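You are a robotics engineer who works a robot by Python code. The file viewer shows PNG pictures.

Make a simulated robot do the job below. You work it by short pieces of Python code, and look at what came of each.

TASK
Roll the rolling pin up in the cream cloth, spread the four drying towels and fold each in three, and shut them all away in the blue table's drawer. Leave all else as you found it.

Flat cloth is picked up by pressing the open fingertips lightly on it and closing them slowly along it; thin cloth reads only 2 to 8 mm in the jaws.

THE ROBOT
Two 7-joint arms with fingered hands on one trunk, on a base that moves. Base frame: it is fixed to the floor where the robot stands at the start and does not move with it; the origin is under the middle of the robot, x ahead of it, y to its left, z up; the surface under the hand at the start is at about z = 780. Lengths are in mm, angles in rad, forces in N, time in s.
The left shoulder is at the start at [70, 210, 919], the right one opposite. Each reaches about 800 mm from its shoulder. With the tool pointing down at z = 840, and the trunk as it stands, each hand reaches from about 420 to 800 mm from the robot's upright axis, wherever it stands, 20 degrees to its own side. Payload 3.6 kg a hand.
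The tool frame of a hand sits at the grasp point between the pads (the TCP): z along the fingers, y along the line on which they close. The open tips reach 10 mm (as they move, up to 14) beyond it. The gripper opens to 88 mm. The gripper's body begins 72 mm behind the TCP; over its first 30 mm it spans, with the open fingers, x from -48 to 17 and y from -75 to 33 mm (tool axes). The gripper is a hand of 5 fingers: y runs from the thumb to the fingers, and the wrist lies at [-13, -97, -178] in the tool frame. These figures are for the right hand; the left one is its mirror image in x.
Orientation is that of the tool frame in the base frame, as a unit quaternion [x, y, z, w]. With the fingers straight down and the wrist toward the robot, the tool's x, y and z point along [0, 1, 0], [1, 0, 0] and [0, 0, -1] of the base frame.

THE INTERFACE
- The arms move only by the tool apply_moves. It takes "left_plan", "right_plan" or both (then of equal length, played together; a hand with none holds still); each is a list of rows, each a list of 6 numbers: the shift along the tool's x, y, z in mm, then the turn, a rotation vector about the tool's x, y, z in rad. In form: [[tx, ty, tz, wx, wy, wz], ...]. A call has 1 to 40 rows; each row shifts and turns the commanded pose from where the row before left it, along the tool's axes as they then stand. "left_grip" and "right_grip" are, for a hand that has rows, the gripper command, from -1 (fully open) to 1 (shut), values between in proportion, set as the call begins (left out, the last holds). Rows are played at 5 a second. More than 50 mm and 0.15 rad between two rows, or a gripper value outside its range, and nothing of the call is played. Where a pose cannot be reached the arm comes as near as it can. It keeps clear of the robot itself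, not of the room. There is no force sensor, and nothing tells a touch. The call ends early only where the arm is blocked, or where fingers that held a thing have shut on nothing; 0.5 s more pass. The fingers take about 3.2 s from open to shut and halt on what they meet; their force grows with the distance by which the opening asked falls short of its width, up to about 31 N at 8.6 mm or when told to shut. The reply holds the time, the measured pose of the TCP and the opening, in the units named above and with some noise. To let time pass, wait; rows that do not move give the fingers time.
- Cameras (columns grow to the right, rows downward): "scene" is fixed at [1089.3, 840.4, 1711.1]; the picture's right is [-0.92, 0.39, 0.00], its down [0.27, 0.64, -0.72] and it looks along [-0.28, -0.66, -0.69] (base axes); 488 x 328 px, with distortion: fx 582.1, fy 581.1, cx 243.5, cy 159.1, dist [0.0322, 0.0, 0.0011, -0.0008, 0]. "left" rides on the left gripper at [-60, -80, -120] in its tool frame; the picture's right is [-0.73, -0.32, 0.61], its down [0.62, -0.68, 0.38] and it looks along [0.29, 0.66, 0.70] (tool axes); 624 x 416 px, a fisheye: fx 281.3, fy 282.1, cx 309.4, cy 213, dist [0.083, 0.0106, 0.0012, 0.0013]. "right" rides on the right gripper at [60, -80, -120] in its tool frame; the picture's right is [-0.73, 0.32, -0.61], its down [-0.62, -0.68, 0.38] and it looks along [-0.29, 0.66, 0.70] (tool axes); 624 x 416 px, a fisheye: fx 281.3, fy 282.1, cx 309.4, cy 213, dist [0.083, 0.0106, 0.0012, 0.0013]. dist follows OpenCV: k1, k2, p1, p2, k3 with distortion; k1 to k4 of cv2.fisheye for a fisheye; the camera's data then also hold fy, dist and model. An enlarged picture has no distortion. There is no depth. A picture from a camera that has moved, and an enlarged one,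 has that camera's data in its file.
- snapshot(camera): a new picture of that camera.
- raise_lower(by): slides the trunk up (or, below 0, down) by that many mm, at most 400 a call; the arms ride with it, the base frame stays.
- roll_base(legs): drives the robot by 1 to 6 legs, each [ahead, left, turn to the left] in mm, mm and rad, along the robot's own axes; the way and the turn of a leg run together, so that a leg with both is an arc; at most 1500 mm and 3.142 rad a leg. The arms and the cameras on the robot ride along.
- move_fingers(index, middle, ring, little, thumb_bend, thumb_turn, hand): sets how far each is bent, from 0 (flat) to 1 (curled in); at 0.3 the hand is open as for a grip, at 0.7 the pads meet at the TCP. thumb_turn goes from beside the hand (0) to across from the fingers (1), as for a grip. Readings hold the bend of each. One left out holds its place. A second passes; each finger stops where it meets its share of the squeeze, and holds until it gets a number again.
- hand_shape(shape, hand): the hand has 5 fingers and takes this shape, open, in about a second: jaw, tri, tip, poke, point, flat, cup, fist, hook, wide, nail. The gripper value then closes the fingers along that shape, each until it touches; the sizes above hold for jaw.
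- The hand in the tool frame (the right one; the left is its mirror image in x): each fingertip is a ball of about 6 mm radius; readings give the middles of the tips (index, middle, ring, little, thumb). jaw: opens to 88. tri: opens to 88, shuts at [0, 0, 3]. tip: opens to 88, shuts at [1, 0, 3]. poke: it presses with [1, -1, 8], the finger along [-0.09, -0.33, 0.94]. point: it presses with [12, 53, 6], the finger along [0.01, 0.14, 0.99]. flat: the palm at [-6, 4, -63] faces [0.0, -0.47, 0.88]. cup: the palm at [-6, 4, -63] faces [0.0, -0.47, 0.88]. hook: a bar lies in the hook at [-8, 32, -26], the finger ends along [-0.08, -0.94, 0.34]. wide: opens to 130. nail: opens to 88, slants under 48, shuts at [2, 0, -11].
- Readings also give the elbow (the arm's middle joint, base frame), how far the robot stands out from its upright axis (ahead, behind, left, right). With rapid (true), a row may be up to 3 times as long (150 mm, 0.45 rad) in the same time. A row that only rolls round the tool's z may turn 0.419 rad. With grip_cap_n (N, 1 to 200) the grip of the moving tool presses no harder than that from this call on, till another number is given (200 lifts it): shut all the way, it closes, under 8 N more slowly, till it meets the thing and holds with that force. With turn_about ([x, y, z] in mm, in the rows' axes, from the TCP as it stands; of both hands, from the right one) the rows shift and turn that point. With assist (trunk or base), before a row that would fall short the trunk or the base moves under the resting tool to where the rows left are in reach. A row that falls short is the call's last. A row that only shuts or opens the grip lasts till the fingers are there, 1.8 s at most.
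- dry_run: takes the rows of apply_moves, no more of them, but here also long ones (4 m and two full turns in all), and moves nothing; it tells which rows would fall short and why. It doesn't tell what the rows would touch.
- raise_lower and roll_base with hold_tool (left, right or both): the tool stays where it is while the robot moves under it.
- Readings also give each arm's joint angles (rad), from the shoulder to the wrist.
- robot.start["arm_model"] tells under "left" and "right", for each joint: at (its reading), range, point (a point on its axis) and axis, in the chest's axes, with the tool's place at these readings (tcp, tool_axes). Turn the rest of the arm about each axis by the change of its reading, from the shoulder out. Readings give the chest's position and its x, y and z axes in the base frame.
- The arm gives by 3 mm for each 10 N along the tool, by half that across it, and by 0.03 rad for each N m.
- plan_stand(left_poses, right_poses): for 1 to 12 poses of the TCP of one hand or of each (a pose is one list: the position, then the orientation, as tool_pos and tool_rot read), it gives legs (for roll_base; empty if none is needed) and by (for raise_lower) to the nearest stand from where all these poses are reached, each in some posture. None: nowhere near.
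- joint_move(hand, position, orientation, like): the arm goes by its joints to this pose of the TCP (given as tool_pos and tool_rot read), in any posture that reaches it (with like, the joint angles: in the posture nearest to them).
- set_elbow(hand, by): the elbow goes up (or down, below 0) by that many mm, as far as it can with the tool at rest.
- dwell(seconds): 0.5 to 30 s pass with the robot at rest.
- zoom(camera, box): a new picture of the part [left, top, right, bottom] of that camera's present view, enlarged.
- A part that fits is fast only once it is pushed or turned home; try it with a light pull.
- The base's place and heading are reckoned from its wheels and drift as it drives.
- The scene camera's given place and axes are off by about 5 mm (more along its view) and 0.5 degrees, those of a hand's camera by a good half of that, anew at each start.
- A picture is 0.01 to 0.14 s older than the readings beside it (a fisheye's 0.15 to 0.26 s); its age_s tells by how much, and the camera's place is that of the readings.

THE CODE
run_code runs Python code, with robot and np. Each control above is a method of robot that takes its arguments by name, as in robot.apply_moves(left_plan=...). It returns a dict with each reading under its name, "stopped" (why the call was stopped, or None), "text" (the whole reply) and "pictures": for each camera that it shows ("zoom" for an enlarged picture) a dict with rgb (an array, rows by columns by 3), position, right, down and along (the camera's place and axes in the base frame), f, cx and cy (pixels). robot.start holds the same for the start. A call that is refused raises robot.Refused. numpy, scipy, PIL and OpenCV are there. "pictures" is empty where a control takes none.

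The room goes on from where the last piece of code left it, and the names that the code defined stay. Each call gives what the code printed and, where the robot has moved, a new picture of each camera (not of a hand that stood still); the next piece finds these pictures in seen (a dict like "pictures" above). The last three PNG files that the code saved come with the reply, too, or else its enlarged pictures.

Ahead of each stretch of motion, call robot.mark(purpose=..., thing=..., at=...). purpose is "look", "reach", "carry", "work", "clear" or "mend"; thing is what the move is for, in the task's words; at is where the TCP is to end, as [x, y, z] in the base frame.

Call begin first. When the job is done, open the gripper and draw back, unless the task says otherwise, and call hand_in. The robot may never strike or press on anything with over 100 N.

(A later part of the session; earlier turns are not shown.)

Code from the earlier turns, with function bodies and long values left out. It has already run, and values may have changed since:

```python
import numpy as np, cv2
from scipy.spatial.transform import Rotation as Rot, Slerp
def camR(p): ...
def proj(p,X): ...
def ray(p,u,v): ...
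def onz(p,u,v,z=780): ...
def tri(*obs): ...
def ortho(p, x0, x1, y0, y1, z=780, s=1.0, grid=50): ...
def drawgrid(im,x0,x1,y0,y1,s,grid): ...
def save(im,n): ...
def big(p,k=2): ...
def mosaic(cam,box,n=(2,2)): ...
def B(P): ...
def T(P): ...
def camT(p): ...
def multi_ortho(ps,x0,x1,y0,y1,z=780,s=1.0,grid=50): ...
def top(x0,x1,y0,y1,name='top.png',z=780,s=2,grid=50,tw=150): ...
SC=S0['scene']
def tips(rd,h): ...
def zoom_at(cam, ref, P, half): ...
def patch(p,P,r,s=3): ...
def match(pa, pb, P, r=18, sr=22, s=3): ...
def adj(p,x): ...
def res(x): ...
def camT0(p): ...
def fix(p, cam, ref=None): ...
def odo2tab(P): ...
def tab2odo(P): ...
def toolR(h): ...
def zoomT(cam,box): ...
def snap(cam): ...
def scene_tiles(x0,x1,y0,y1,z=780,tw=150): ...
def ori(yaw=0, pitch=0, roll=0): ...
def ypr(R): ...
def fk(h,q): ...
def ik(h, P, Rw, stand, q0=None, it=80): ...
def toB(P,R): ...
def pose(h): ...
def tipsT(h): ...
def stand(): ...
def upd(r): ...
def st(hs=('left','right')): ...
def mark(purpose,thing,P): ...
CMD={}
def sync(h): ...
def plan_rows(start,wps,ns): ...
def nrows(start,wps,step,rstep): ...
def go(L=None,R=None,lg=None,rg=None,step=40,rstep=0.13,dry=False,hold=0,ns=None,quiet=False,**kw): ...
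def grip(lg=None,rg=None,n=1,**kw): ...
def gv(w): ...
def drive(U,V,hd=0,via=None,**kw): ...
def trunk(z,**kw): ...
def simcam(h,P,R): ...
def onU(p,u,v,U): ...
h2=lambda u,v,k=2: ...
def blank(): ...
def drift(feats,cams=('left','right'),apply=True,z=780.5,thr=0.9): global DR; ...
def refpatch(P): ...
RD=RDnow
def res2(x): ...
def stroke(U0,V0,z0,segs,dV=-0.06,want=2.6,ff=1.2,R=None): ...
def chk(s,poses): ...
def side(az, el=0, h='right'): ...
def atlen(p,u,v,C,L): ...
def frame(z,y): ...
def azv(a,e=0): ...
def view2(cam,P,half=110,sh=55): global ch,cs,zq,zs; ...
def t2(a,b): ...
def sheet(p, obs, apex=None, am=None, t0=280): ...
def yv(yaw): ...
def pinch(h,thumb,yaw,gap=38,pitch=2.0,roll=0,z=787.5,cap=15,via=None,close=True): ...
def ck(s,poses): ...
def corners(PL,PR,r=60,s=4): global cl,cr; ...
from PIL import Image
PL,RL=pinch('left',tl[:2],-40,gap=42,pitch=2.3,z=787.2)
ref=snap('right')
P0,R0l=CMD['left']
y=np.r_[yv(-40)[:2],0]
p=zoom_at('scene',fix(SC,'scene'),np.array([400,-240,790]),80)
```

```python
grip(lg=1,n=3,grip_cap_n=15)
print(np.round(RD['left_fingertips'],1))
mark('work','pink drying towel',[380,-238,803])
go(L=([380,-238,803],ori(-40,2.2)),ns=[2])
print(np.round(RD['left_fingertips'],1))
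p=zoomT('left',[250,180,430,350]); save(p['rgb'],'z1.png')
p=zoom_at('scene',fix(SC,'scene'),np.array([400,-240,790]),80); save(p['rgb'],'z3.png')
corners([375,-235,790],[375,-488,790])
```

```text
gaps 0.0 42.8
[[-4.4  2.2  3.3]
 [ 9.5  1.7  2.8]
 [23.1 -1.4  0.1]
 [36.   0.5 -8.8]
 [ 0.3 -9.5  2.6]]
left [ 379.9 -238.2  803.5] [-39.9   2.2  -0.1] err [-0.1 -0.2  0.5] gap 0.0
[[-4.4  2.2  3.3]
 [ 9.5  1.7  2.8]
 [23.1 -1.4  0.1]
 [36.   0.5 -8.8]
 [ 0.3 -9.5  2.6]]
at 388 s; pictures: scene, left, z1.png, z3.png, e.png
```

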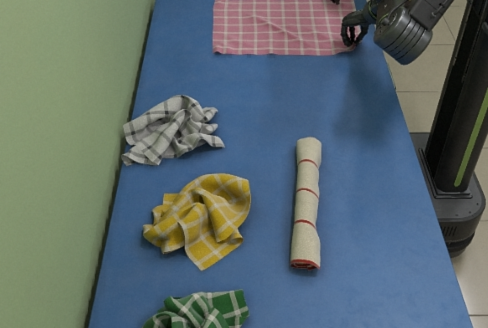

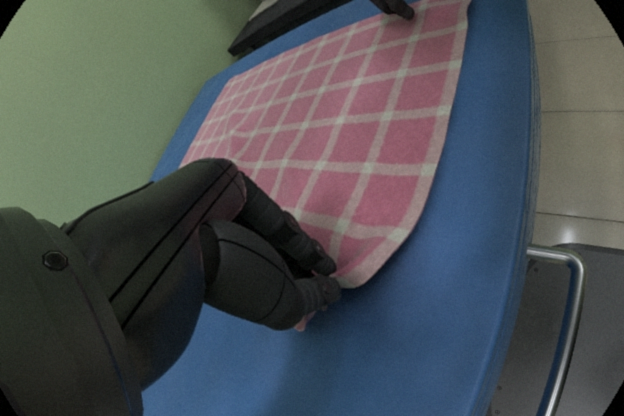

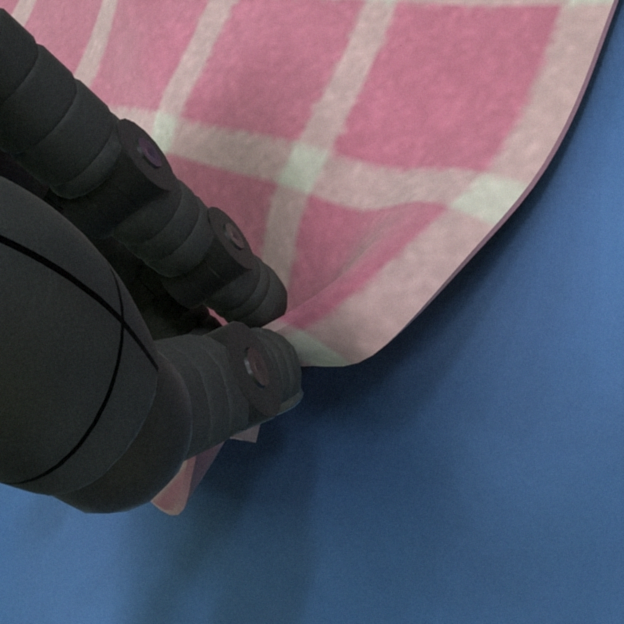

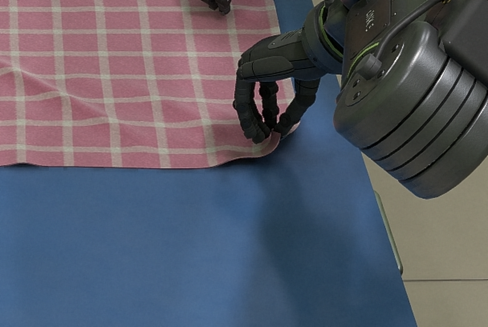

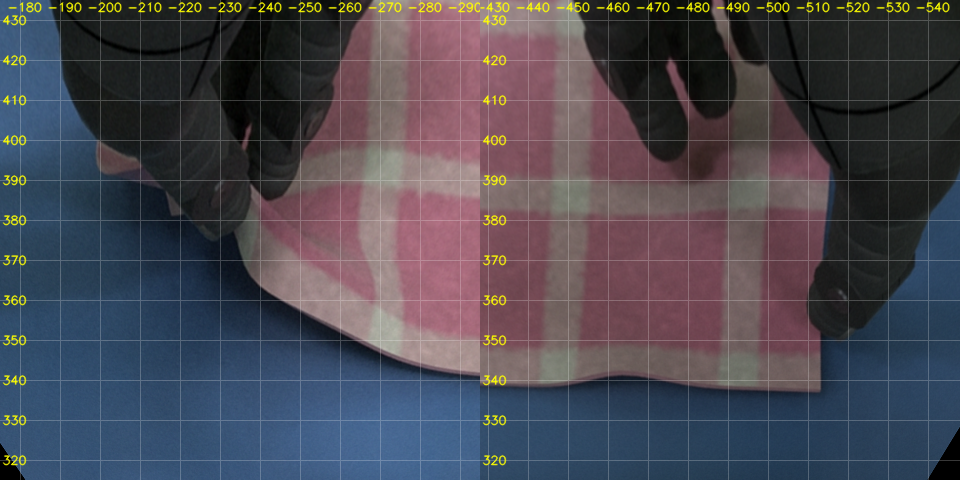

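```python
PR,RR=pinch('right',(348,-503),40,gap=44,pitch=2.0,z=788.3)
mark('reach','pink drying towel',PR)
go(R=[(PR+[0,0,6],RR),(PR,RR)],ns=[2,1],hold=1)
print(tipsT('right').round(1))
y=np.r_[yv(40)[:2],0]
go(R=(PR+y*17,RR),rg=gv(14),ns=[6],hold=1,grip_cap_n=15)
print(np.round(RD['right_fingertips'],1)); print(tipsT('right').round(1))
p=zoomT('right',[194,180,374,350]); save(p['rgb'],'z1.png')
corners([375,-235,790],[375,-488,790])
```

```text
right [ 368.8 -485.   791.3] [40.1  1.7  0.1] err [-0.7 -0.   3. ] gap 42.8
[[ 386.7 -463.7  788.2]
 [ 396.8 -475.2  789. ]
 [ 403.7 -485.7  792.6]
 [ 414.  -494.   800.9]
 [ 348.8 -503.8  788. ]]
right [ 382.5 -474.2  789.3] [40.1  1.9  0.1] err [-0.  -0.1  1. ] gap 9.7
[[  5.    5.8   1.8]
 [ -8.8   7.7   2.2]
 [-23.2   3.8   1. ]
 [-35.6   4.7  -9.6]
 [  1.4  -7.    1.1]]
[[ 383.7 -466.6  787.7]
 [ 394.1 -475.9  787.3]
 [ 400.3 -489.4  788.4]
 [ 408.8 -498.6  799. ]
 [ 376.2 -477.6  788. ]]
at 391 s; pictures: scene, right, z1.png, e.png
```

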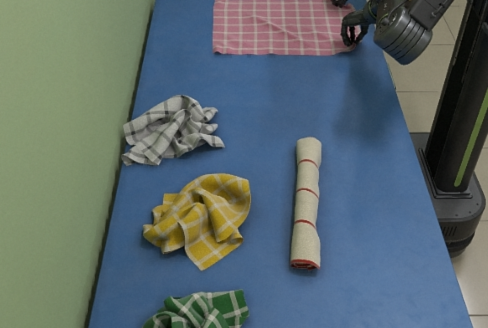

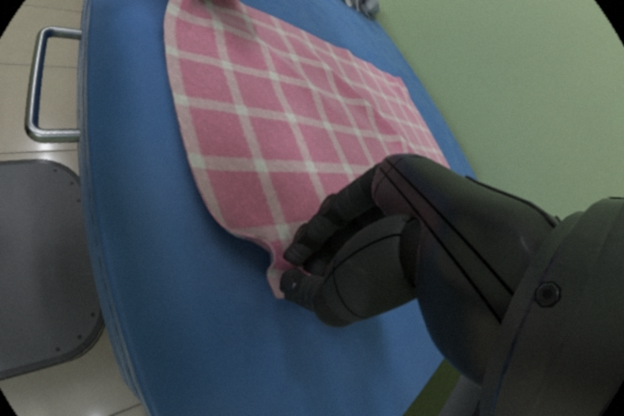

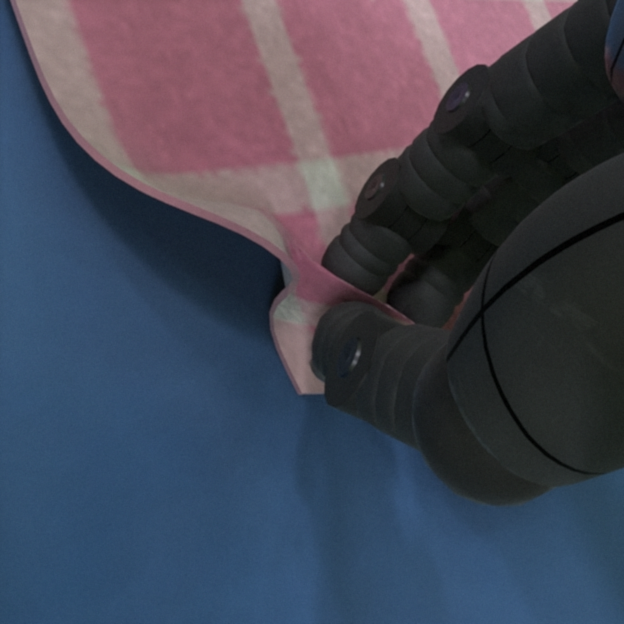

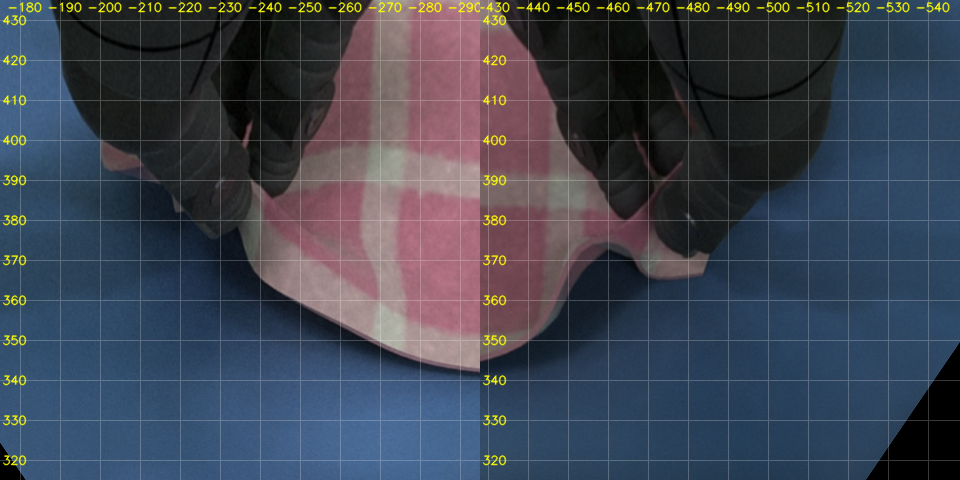

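```python
grip(rg=1,n=3,grip_cap_n=15)
print(np.round(RD['right_fingertips'],1))
mark('work','pink drying towel',[596,-238,799])
RL=ori(-40,2); RR=ori(40,2)
go(L=[([378,-238,820],RL),([395,-238,850],RL)],R=[([378,-484,820],RR),([395,-486,850],RR)],ns=[2,2])
print(np.round(RD['left_fingertips'],1));print(np.round(RD['right_fingertips'],1))
```

```text
gaps 0.0 0.7
[[  6.9   3.6   3.5]
 [ -9.    3.3   2.1]
 [-23.3   0.9  -0.1]
 [-36.1   1.6  -9.8]
 [  1.4  -6.8   2.1]]
left [ 395.  -238.7  851.1] [-40.    2.2  -0.1] err [ 0.  -0.7  1.1] gap 0.0
right [ 394.6 -486.5  850.1] [40.1  1.9  0.1] err [-0.4 -0.5  0.1] gap 0.5
[[-4.4  2.2  3.3]
 [ 9.5  1.7  2.8]
 [23.1 -1.4  0.1]
 [36.   0.5 -8.8]
 [ 0.3 -9.5  2.6]]
[[  1.6   5.    3.4]
 [ -8.2   3.7   1.5]
 [-23.5  -0.5  -0.4]
 [-36.1   1.6  -9.8]
 [ -0.9  -5.7   1. ]]
at 394 s; pictures: scene, right, left
```

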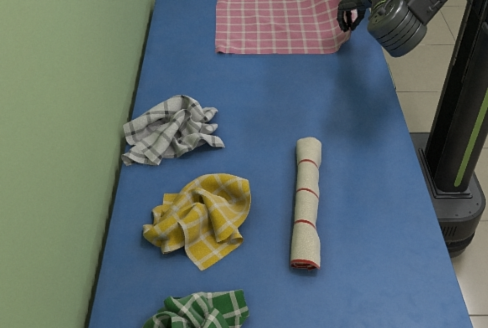

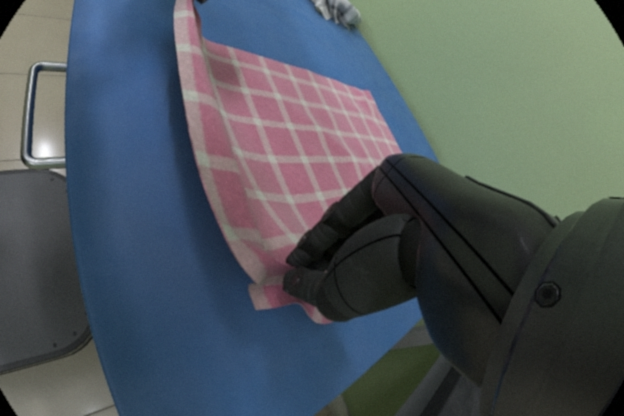

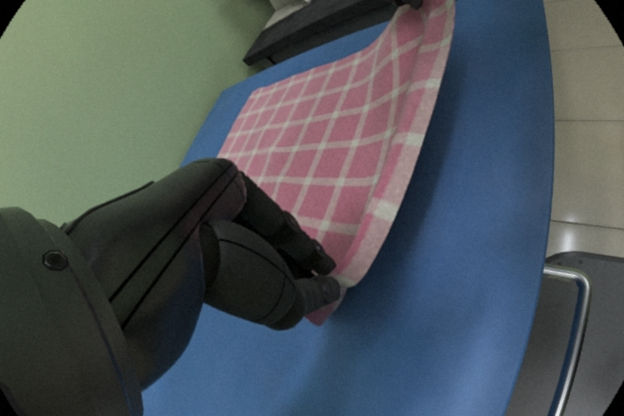

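```python
go(L=[([440,-238,870],RL),([490,-238,874],RL),([540,-238,855],RL)],R=[([440,-487,870],RR),([490,-487,874],RR),([540,-487,855],RR)],ns=[2,2,2])
top(300,920,-560,-160,'pk_top3.png',z=782,s=2,grid=50,tw=110)
p=zoom_at('scene',fix(SC,'scene'),np.array([520,-240,810]),130); save(p['rgb'],'z3.png')
```

```text
left [ 539.8 -238.   855.9] [-40.    2.1  -0.1] err [-0.2  0.   0.9] gap 0.0
right [ 539.6 -487.1  855.5] [40.1  1.8  0.2] err [-0.4 -0.1  0.5] gap 0.5
at 396 s; pictures: scene, right, left, pk_top3.png, z3.png
```

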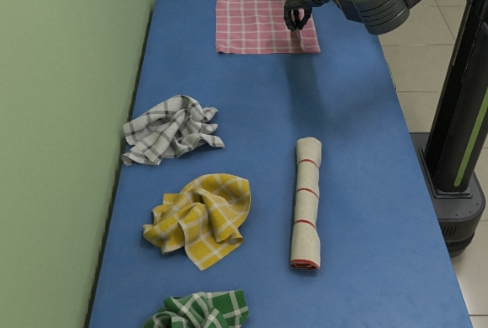

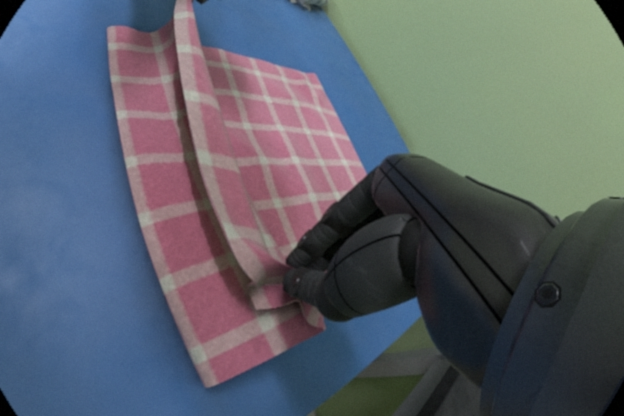

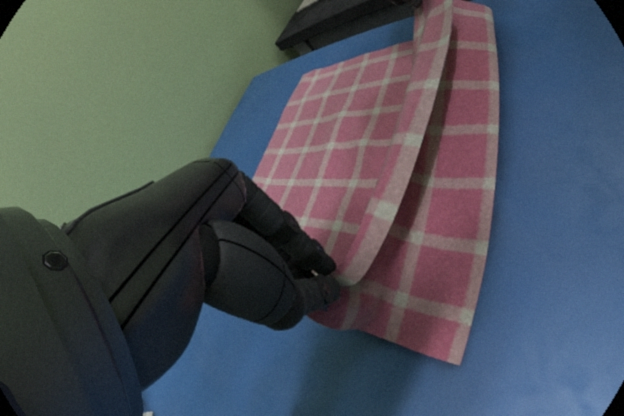

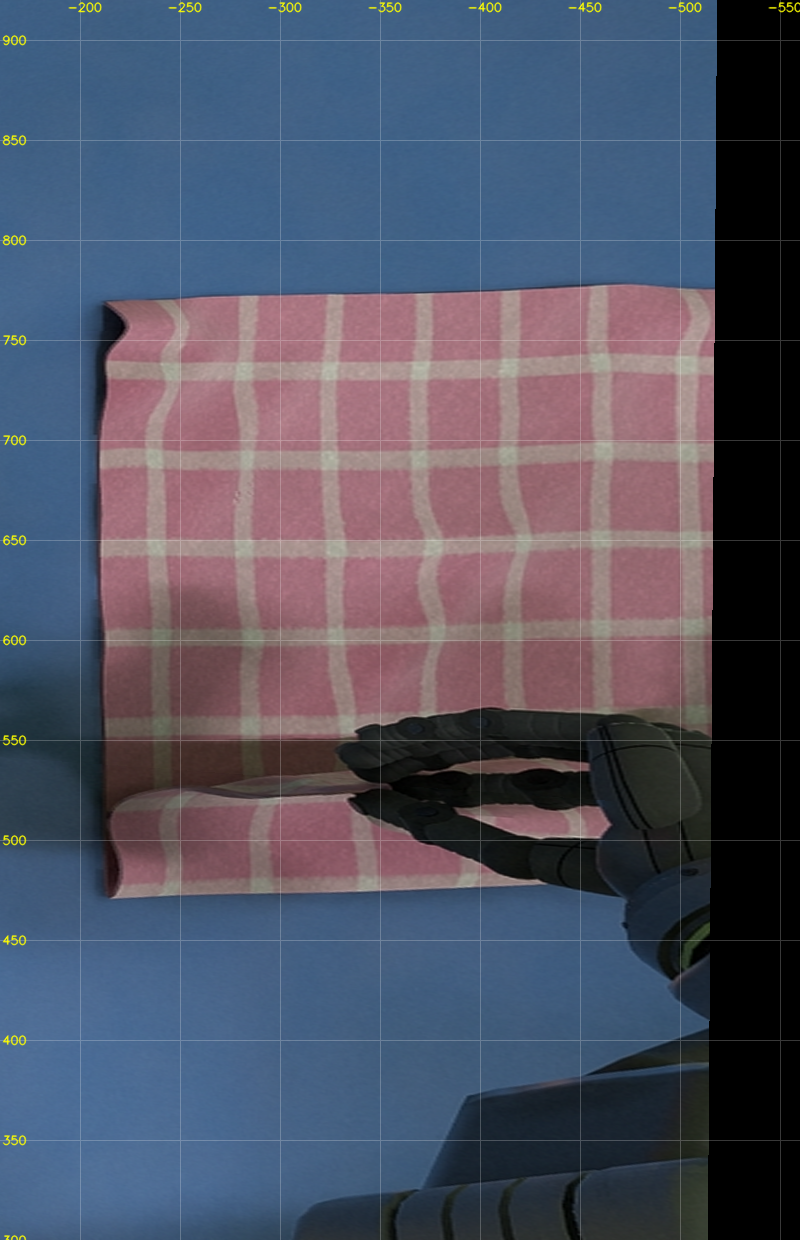

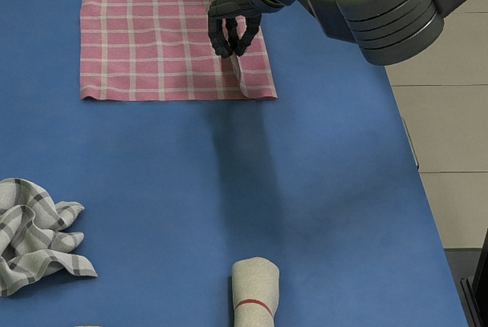

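```python
mark('work','pink drying towel',[582,-240,797])
go(L=[([572,-240,825],RL),([582,-240,798],RL)],R=[([574,-488,825],RR),([585,-489,798],RR)],ns=[2,2])
corners([585,-240,790],[585,-488,790])
p=zoom_at('scene',fix(SC,'scene'),np.array([570,-240,790]),100); save(p['rgb'],'z3.png')
```

```text
left [ 582.7 -239.5  798.2] [-40.    2.1  -0.1] err [0.7 0.5 0.2] gap 0.0
right [ 585.2 -489.   797.5] [40.1  1.8  0.3] err [ 0.2  0.  -0.5] gap 0.5
at 397 s; pictures: scene, right, left, e.png, z3.png
```

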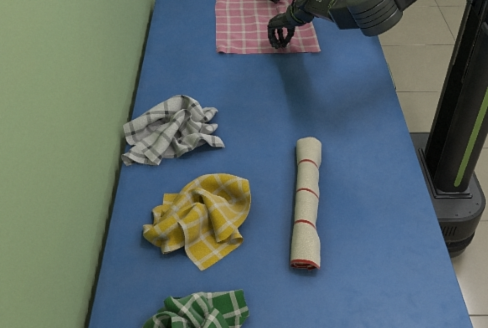

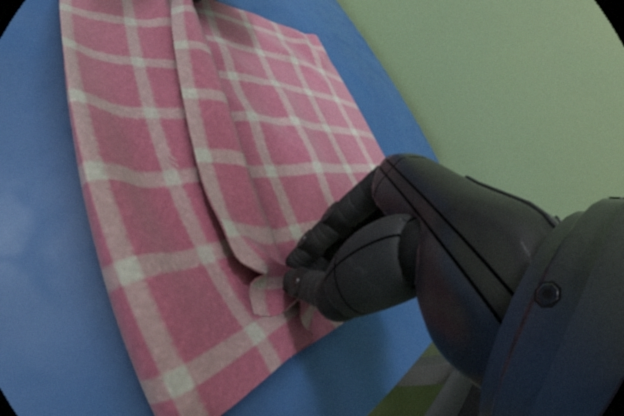

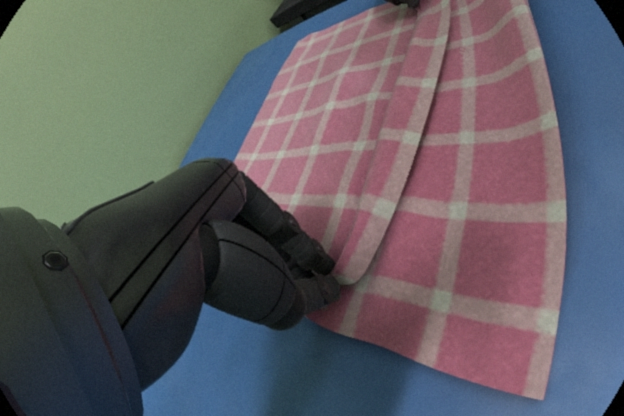

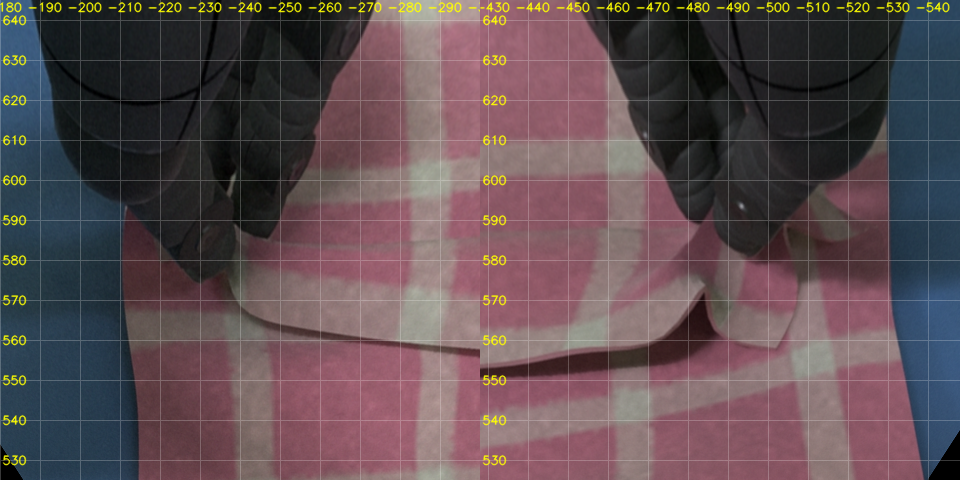

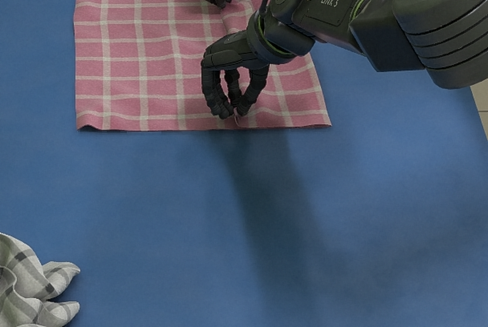

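```python
mark('clear','pink drying towel',[650,-236,802])
go(L=[([586,-241,797.5],ori(-40,3)),([610,-238,797],ori(-35,4)),([655,-232,798],ori(-25,4))],R=[([589,-488,797.5],ori(40,3)),([613,-492,797],ori(35,4)),([658,-500,798],ori(25,4))],lg=gv(44),rg=gv(44),ns=[2,2,3])
mark('reach','pink drying towel',[720,-232,815])
go(L=[([680,-232,815],ori(-12,1)),([715,-232,818],ori(0,0))],R=[([683,-503,815],ori(12,1)),([720,-505,818],ori(0,0))],ns=[2,2])
top(400,850,-560,-160,'pk_top4.png',z=784,s=2,grid=50,tw=110)
corners([750,-235,790],[750,-495,790])
```

```text
left [ 655.3 -231.2  798.4] [-24.8   3.8  -0.2] err [0.3 0.8 0.4] gap 43.7
right [ 657.8 -500.8  797.6] [25.1  3.9 -0.2] err [-0.2 -0.8 -0.4] gap 43.2
left [ 714.6 -231.3  818.3] [ 0.3 -0.3 -0.1] err [-0.4  0.7  0.3] gap 43.7
right [ 719.5 -505.   817.9] [ 0.  -0.2 -0. ] err [-0.5  0.  -0.1] gap 43.2
at 401 s; pictures: scene, right, left, pk_top4.png, e.png
```

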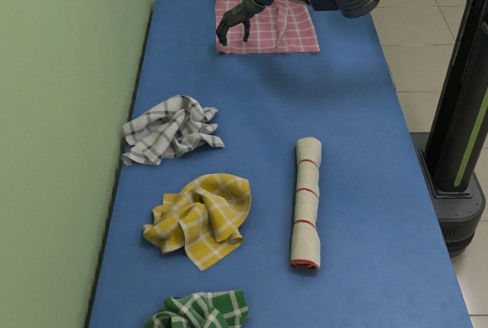

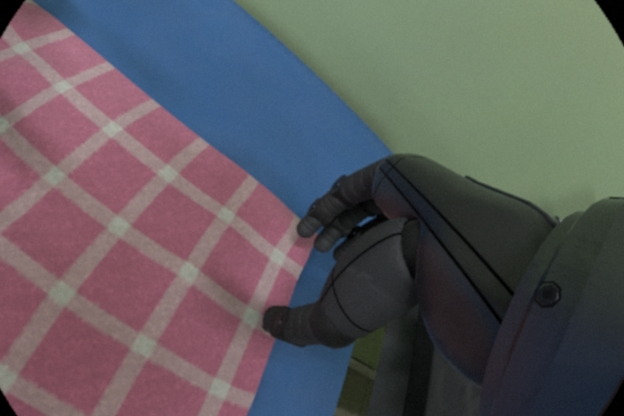

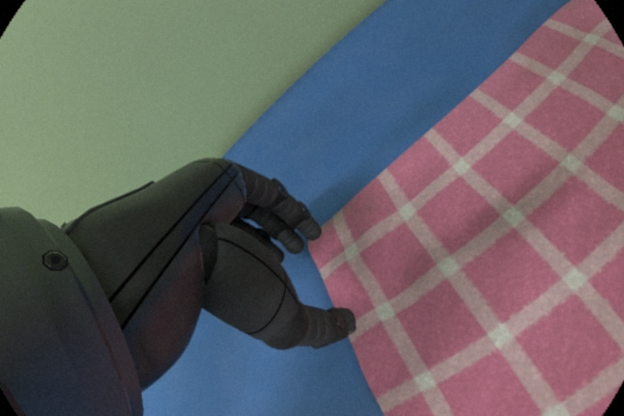

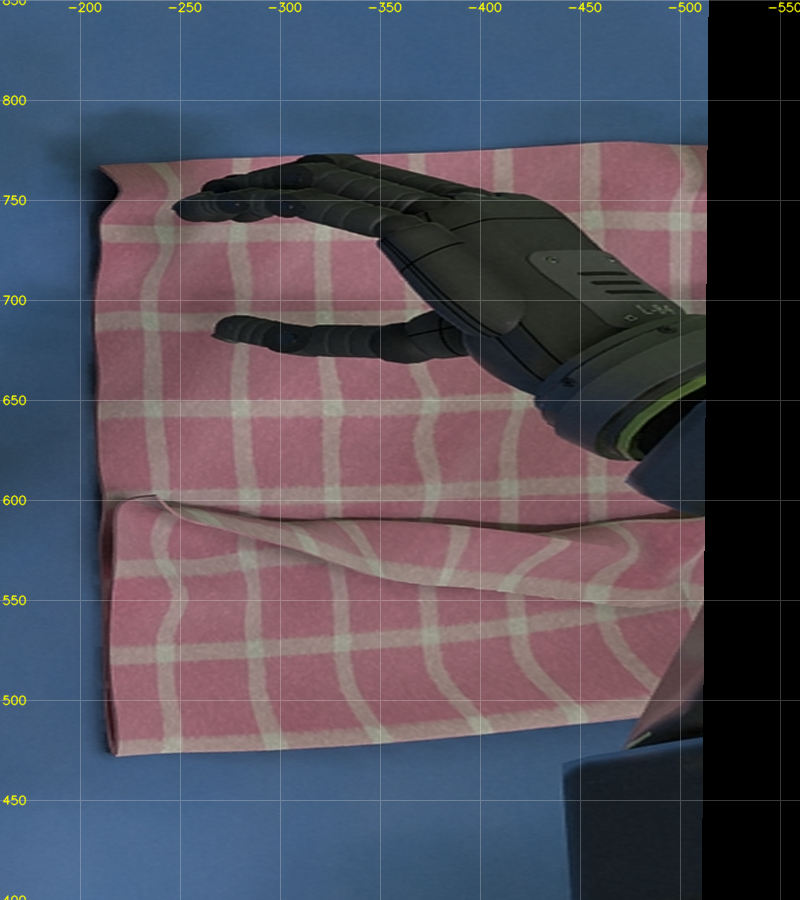

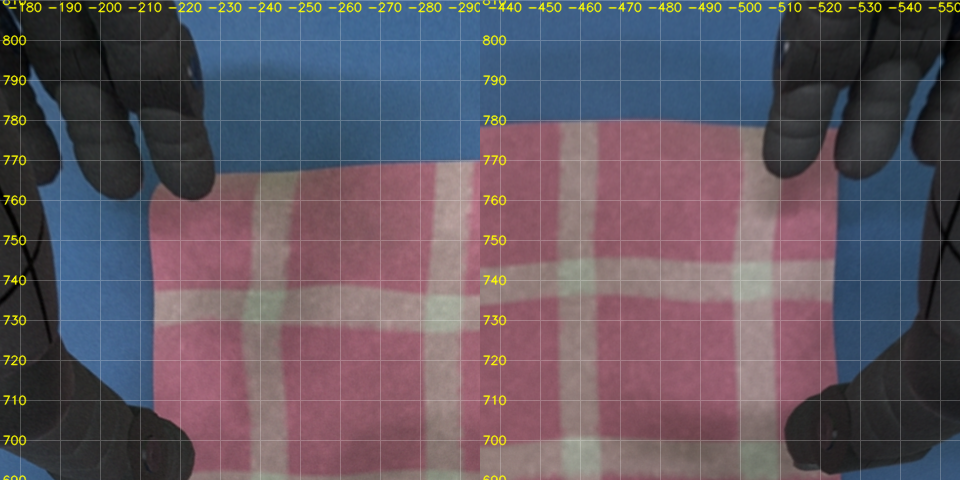

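```python
p=zoomT('scene',[255,0,335,58]); save(big(p['rgb'],2) if False else p['rgb'],'z3.png')
im=Image.fromarray(p['rgb']).resize((p['rgb'].shape[1]*2,p['rgb'].shape[0]*2),Image.LANCZOS); im.save('z3.png')
```

```text
at 401 s; pictures: z3.png
```

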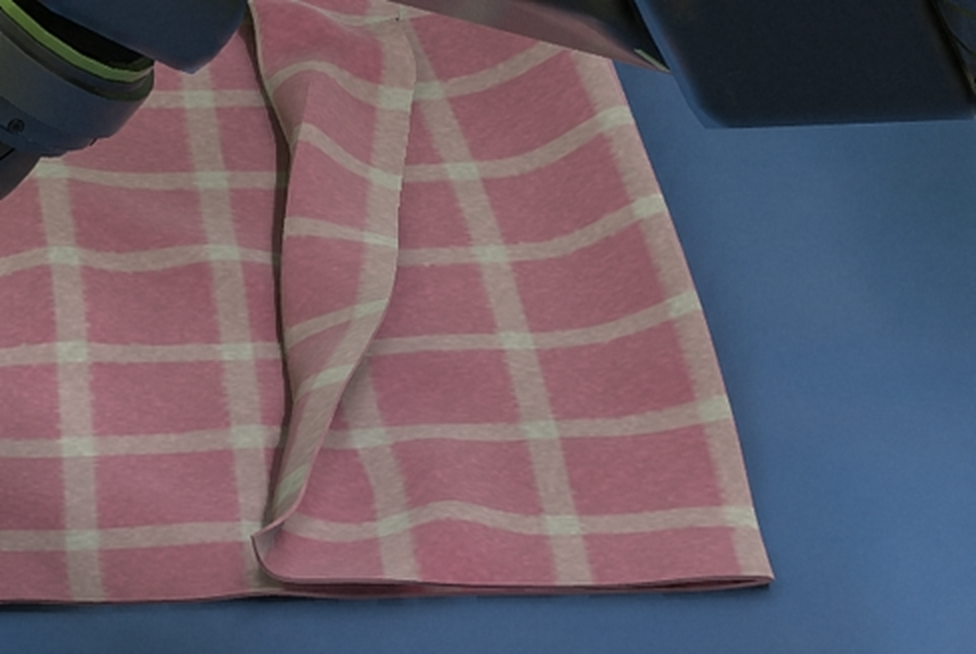

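```python
mark('mend','pink drying towel',[560,-505,850])
go(R=[([660,-508,850],ori(10,6)),([560,-505,850],ori(25,12))],rg=gv(70),step=35)
p=snap('right'); save(ortho(p,430,700,-570,-230,786,3,20),'o1.png')
p=zoomT('scene',[255,0,335,58]); Image.fromarray(p['rgb']).resize((976,656),Image.LANCZOS).save('z3.png')
```

```text
right [ 560.4 -504.7  849.7] [25.  11.8  0.1] err [ 0.4  0.3 -0.3] gap 69.7
at 402 s; pictures: scene, right, o1.png, z3.png
```

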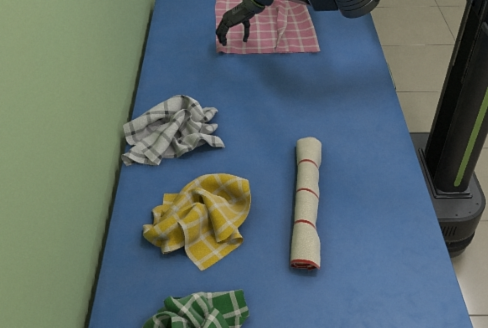

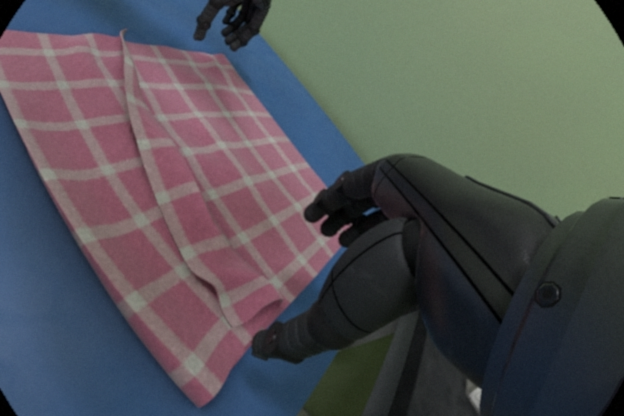

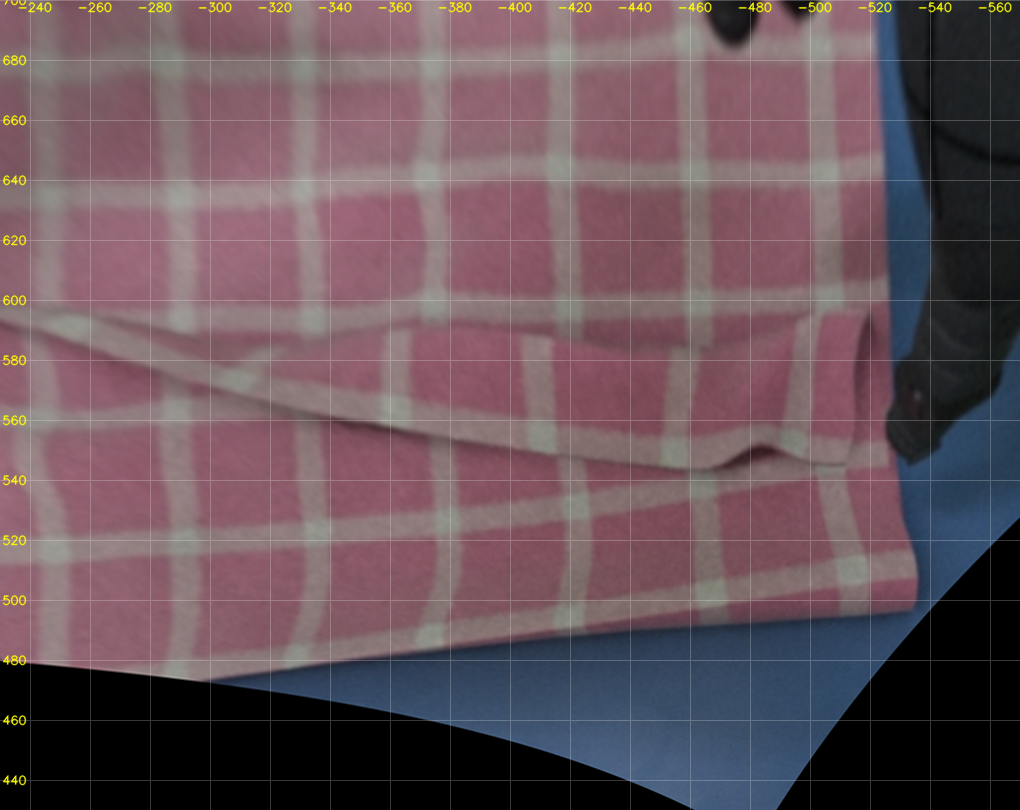

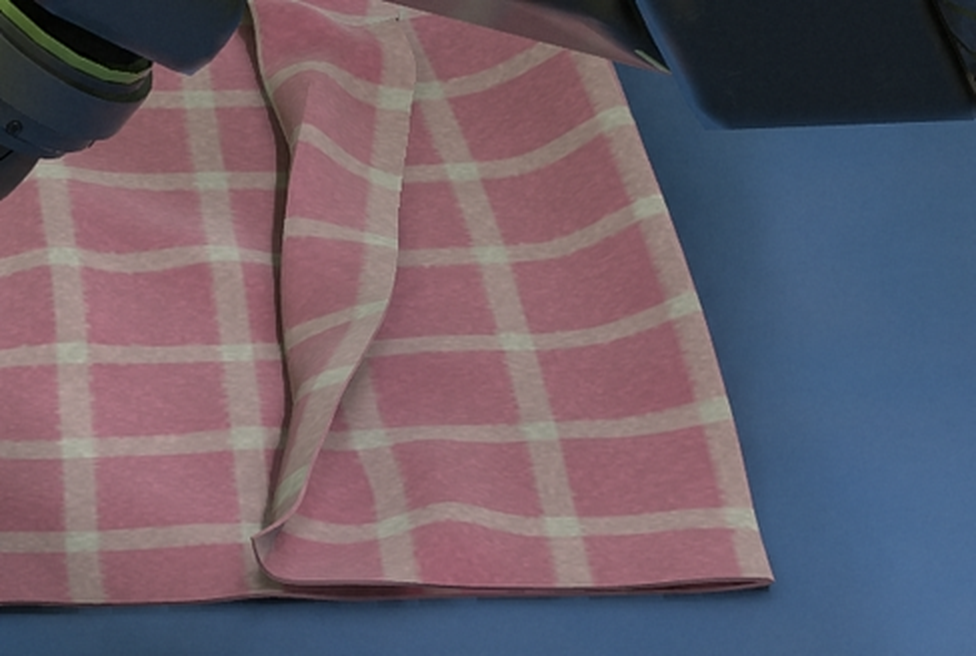

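```python
def tipose(h,tip,R,i=4):
    return (np.asarray(tip,float)-R@np.asarray(RD[h+'_fingertips'])[i],R)
Rr=ori(35,15)
path=[(545,-400,822),(552,-292,806),(566,-288,794),(596,-300,794),(600,-420,794),(606,-495,794),(640,-508,797),(660,-508,825)]
W=[tipose('right',t,Rr) for t in path]
mark('mend','pink drying towel',W[-1][0])
go(R=W,ns=[3,3,1,2,5,3,2,1])
p=zoomT('scene',[255,0,335,58]); Image.fromarray(p['rgb']).resize((976,656),Image.LANCZOS).save('z3.png')
top(400,850,-560,-160,'pk_top4.png',z=784,s=2,grid=50,tw=110)
```

```text
right [ 693.  -486.6  837.7] [35.  14.9 -0.1] err [ 0. -2. -1.] gap 69.7
at 407 s; pictures: scene, right, z3.png, pk_top4.png
```

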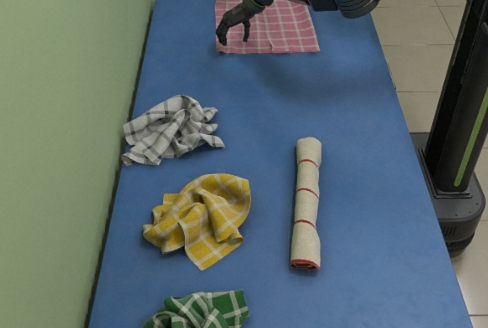

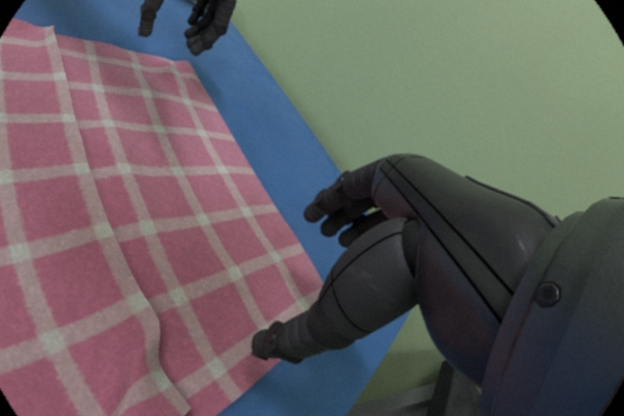

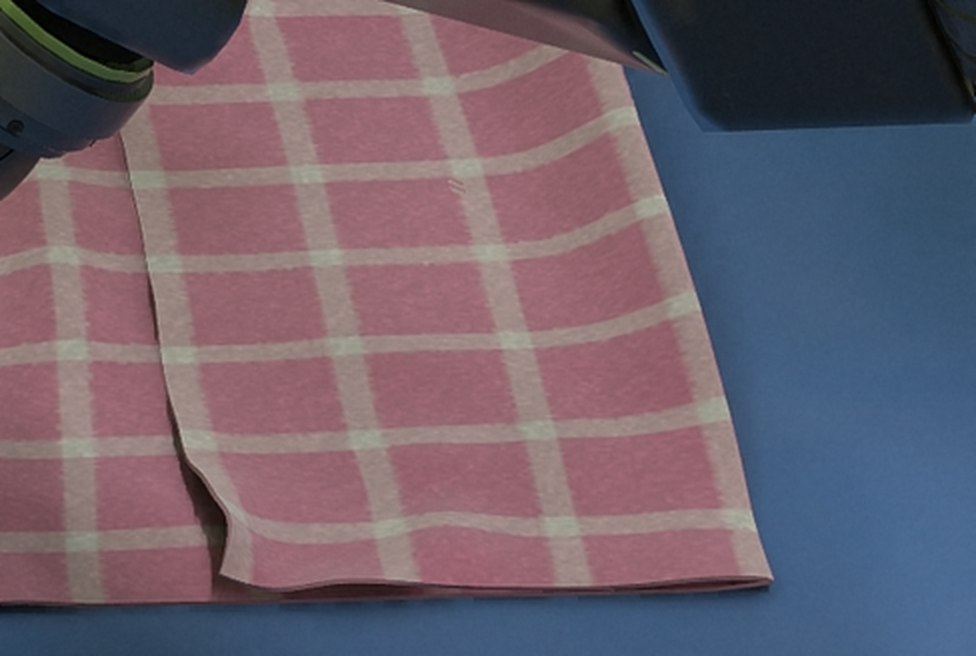

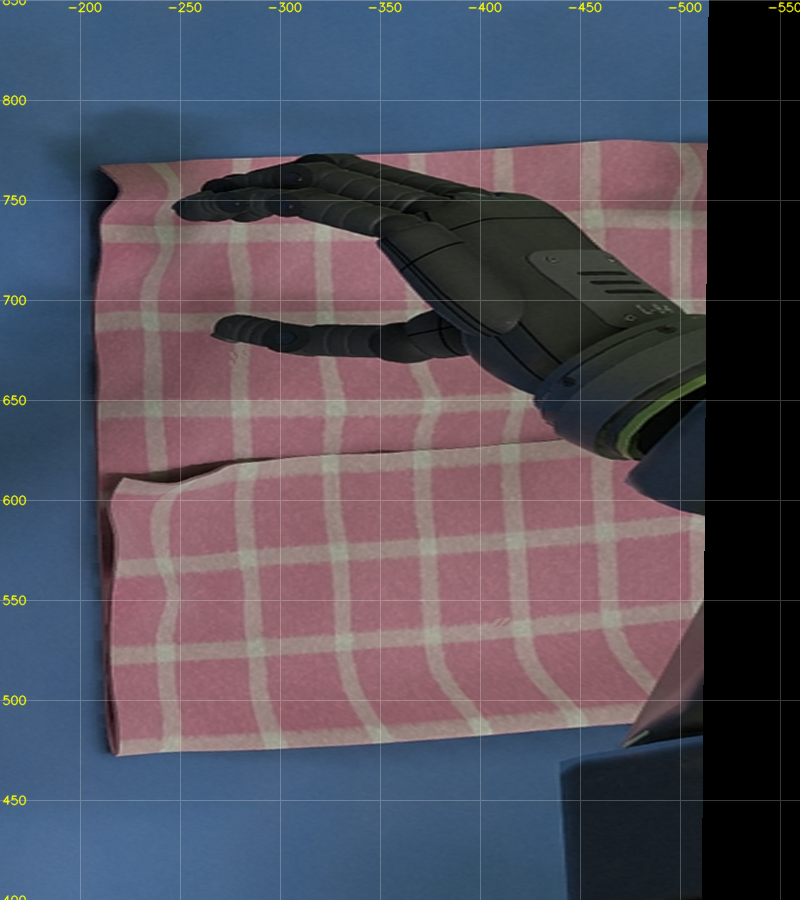

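```python
s=stand()
for zc in (1050,1110,1170,1225):
    for yaw in (45,60,75,90):
        a=ik('left',[755,-235,790],ori(-yaw,2),(s[0],s[1],0,zc),q0=RD['left_joint angles'])
        b=ik('right',[767,-497,790],ori(yaw,2),(s[0],s[1],0,zc),q0=RD['right_joint angles'])
        out=[round(a[1]),round(float(a[3]),2),round(float(a[0][3]),2),round(b[1]),round(float(b[3]),2),round(float(b[0][3]),2)]
        for pit in (0,30,50):
            Rp=Rot.from_euler('y',-pit,degrees=True).as_matrix()
            a2=ik('left',[490,-240,800],Rp@ori(-yaw,2),(s[0],s[1],0,zc),q0=a[0]); b2=ik('right',[510,-492,800],Rp@ori(yaw,2),(s[0],s[1],0,zc),q0=b[0])
            out.append((pit,round(a2[1]),round(float(a2[3]),2),round(b2[1]),round(float(b2[3]),2)))
        print(zc,yaw,out)
```

```text
1050 45 [0, 0.56, 1.12, 0, 0.55, 1.03, (0, 0, 0.17, 1, 0.03), (30, 4, 0.03, 0, 0.06), (50, 0, 0.07, 0, 0.11)]
1050 60 [0, 0.49, 0.96, 0, 0.43, 0.78, (0, 0, 0.24, 0, 0.24), (30, 0, 0.03, 8, 0.03), (50, 0, 0.04, 0, 0.12)]
1050 75 [0, 0.33, 0.7, 1, 0.06, 0.19, (0, 0, 0.32, 0, 0.44), (30, 0, 0.07, 0, 0.18), (50, 2, 0.03, 0, 0.13)]
1050 90 [8, 0.05, 0.09, 17, 0.07, 0.43, (0, 204, 0.03, 0, 0.41), (30, 235, 0.03, 0, 0.24), (50, 279, 0.03, 0, 0.14)]
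1110 45 [0, 0.64, 1.02, 0, 0.66, 0.92, (0, 0, 0.25, 0, 0.13), (30, 0, 0.15, 0, 0.19), (50, 0, 0.24, 0, 0.28)]
1110 60 [0, 0.55, 0.84, 0, 0.45, 0.63, (0, 0, 0.31, 0, 0.28), (30, 0, 0.15, 0, 0.24), (50, 0, 0.2, 0, 0.27)]
1110 75 [0, 0.36, 0.51, 12, 0.19, 0.31, (0, 0, 0.4, 0, 0.52), (30, 0, 0.18, 0, 0.29), (50, 0, 0.17, 0, 0.27)]
1110 90 [20, 0.04, 0.07, 22, 0.13, 0.31, (0, 173, 0.03, 0, 0.5), (30, 225, 0.03, 0, 0.33), (50, 261, 0.03, 0, 0.26)]
1170 45 [0, 0.63, 0.85, 0, 0.68, 0.72, (0, 0, 0.38, 0, 0.22), (30, 0, 0.32, 0, 0.36), (50, 0, 0.45, 0, 0.47)]
1170 60 [0, 0.53, 0.61, 4, 0.23, 0.27, (0, 0, 0.43, 0, 0.35), (30, 0, 0.32, 0, 0.39), (50, 0, 0.39, 0, 0.46)]
1170 75 [13, 0.33, 0.37, 28, 0.06, 0.09, (0, 0, 0.51, 161, 0.03), (30, 0, 0.33, 185, 0.03), (50, 0, 0.35, 191, 0.03)]
1170 90 [38, 0.03, 0.06, 50, 0.03, 0.07, (0, 144, 0.03, 163, 0.03), (30, 210, 0.03, 184, 0.03), (50, 235, 0.03, 193, 0.03)]
1225 45 [0, 0.49, 0.56, 1, 0.16, 0.19, (0, 0, 0.51, 0, 0.29), (30, 0, 0.5, 0, 0.54), (50, 0, 0.65, 0, 0.68)]
1225 60 [13, 0.03, 0.06, 25, 0.05, 0.09, (0, 165, 0.03, 137, 0.03), (30, 204, 0.03, 158, 0.03), (50, 184, 0.03, 149, 0.03)]
1225 75 [38, 0.32, 0.36, 46, 0.03, 0.06, (0, 0, 0.65, 124, 0.03), (30, 0, 0.49, 152, 0.03), (50, 0, 0.54, 151, 0.03)]
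1225 90 [60, 0.03, 0.06, 68, 0.03, 0.06, (0, 125, 0.03, 124, 0.03), (30, 190, 0.03, 147, 0.03), (50, 207, 0.03, 152, 0.03)]
at 407 s; pictures: none, as the robot has not moved
```

```python
mark('reach','pink drying towel',[746,-241,800])
trunk(1120,hold_tool='both')
PL,RL=pinch('left',(735,-222),-60,gap=33,pitch=2.3,z=788.3)
PR,RR=pinch('right',(748,-515),60,gap=33,pitch=2.3,z=788.3)
print(PL,PR)
go(L=(PL+[0,0,14],RL),R=(PR+[0,0,14],RR),dry=True)
go(L=(PL+[0,0,14],RL),R=(PR+[0,0,14],RR),lg=gv(33),rg=gv(33))
print(tipsT('left').round(1)); print(tipsT('right').round(1))
corners([750,-240,790],[760,-495,790])
```

```text
[ 746.25  -241.486  788.3  ] [ 759.25  -495.514  788.3  ]
9 rows: every row is in reach
left fingertips at the last pose, as now bent (base frame): [[584.0, -533.0, 800.0], [598.0, -531.0, 799.0], [612.0, -530.0, 804.0], [625.0, -530.0, 814.0], [583.0, -476.0, 798.0]]
right fingertips at the last pose, as now bent (base frame): [[526.0, -713.0, 801.0], [534.0, -724.0, 801.0], [543.0, -736.0, 803.0], [549.0, -746.0, 816.0], [462.0, -766.0, 798.0]]
left [ 746.4 -241.3  801.9] [-60.1   2.4   0.2] err [ 0.2  0.2 -0.4] gap 32.9
right [ 758.8 -495.3  802. ] [59.9  2.5 -0. ] err [-0.4  0.3 -0.3] gap 33.1
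[[ 752.7 -264.1  799.5]
 [ 765.3 -256.   799. ]
 [ 777.8 -249.8  802.9]
 [ 790.5 -244.7  813.1]
 [ 734.2 -221.1  798. ]]
[[ 765.9 -472.6  799.6]
 [ 777.8 -480.4  800.5]
 [ 790.5 -487.2  802.7]
 [ 802.4 -492.3  814.1]
 [ 747.1 -515.3  798.6]]
at 412 s; pictures: scene, right, left, e.png
```

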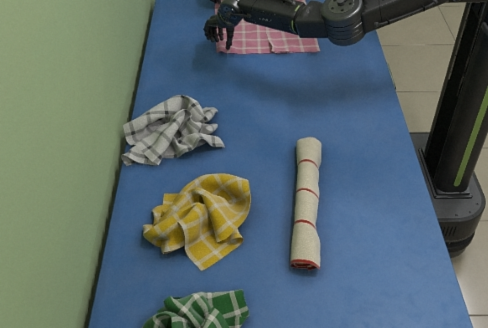

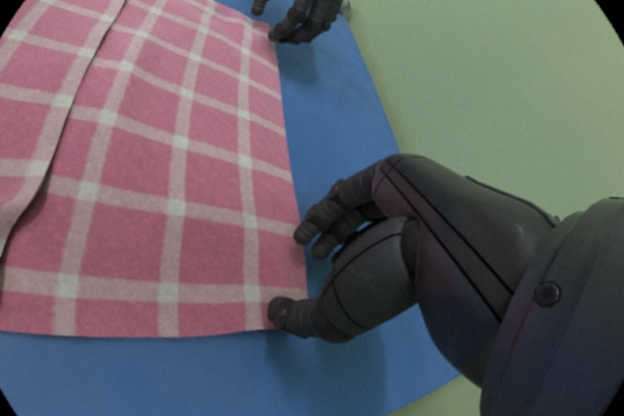

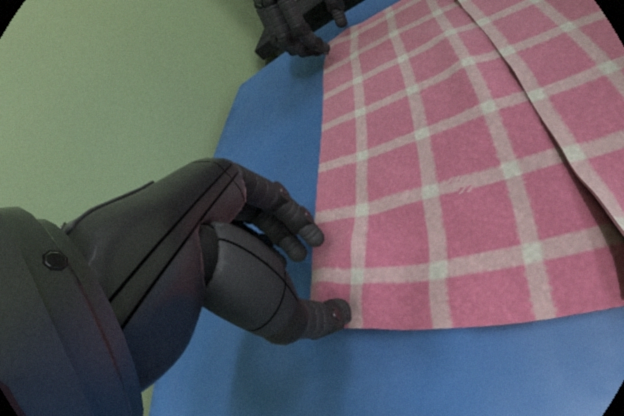

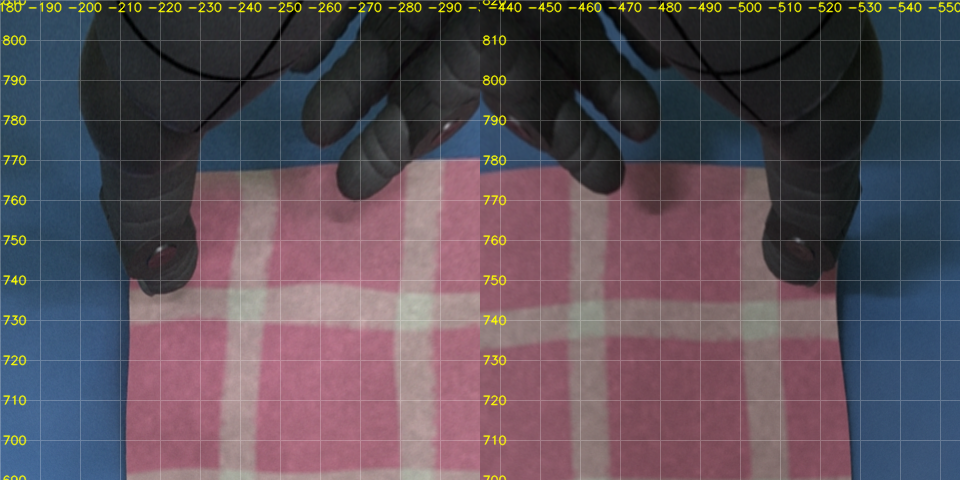

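```python
PL[2]=789; PR[2]=789.3
go(L=(PL,RL),R=(PR,RR),ns=[2],hold=1)
yl=np.r_[yv(-60)[:2],0]; yr=np.r_[yv(60)[:2],0]
go(L=(PL+yl*12+[0,0,-.7],RL),R=(PR+yr*12+[0,0,-.7],RR),lg=gv(14),rg=gv(14),ns=[4],hold=1,grip_cap_n=15)
print(np.round(RD['left_fingertips'],1));print(np.round(RD['right_fingertips'],1))
a=zoomT('left',[250,180,430,350])['rgb']; b=zoomT('right',[194,180,374,350])['rgb']; save(np.hstack([a,b]),'z1.png')
```

```text
left [ 745.8 -241.6  791.1] [-60.1   2.4   0.2] err [-0.5 -0.1  2.1] gap 32.9
right [ 757.9 -495.3  791.3] [59.9  2.5 -0.1] err [-1.4  0.2  2. ] gap 33.4
left [ 752.3 -251.7  788.3] [-60.1   2.4   0.2] err [ 0.   0.1 -0. ] gap 11.7
right [ 765.  -484.5  789.2] [59.9  2.4  0.1] err [-0.2  0.6  0.6] gap 12.4
[[ -4.4   7.    2.2]
 [  9.1  10.1   1.6]
 [ 23.7   7.6  -0.4]
 [ 35.7   8.2 -10.5]
 [ -0.9  -2.   -1.1]]
[[  4.7   6.4   1.9]
 [ -9.    8.7   2.1]
 [-23.4   7.1   0.2]
 [-36.2   7.9 -10.4]
 [ -0.2  -4.8   0.6]]
at 415 s; pictures: scene, right, left, z1.png
```

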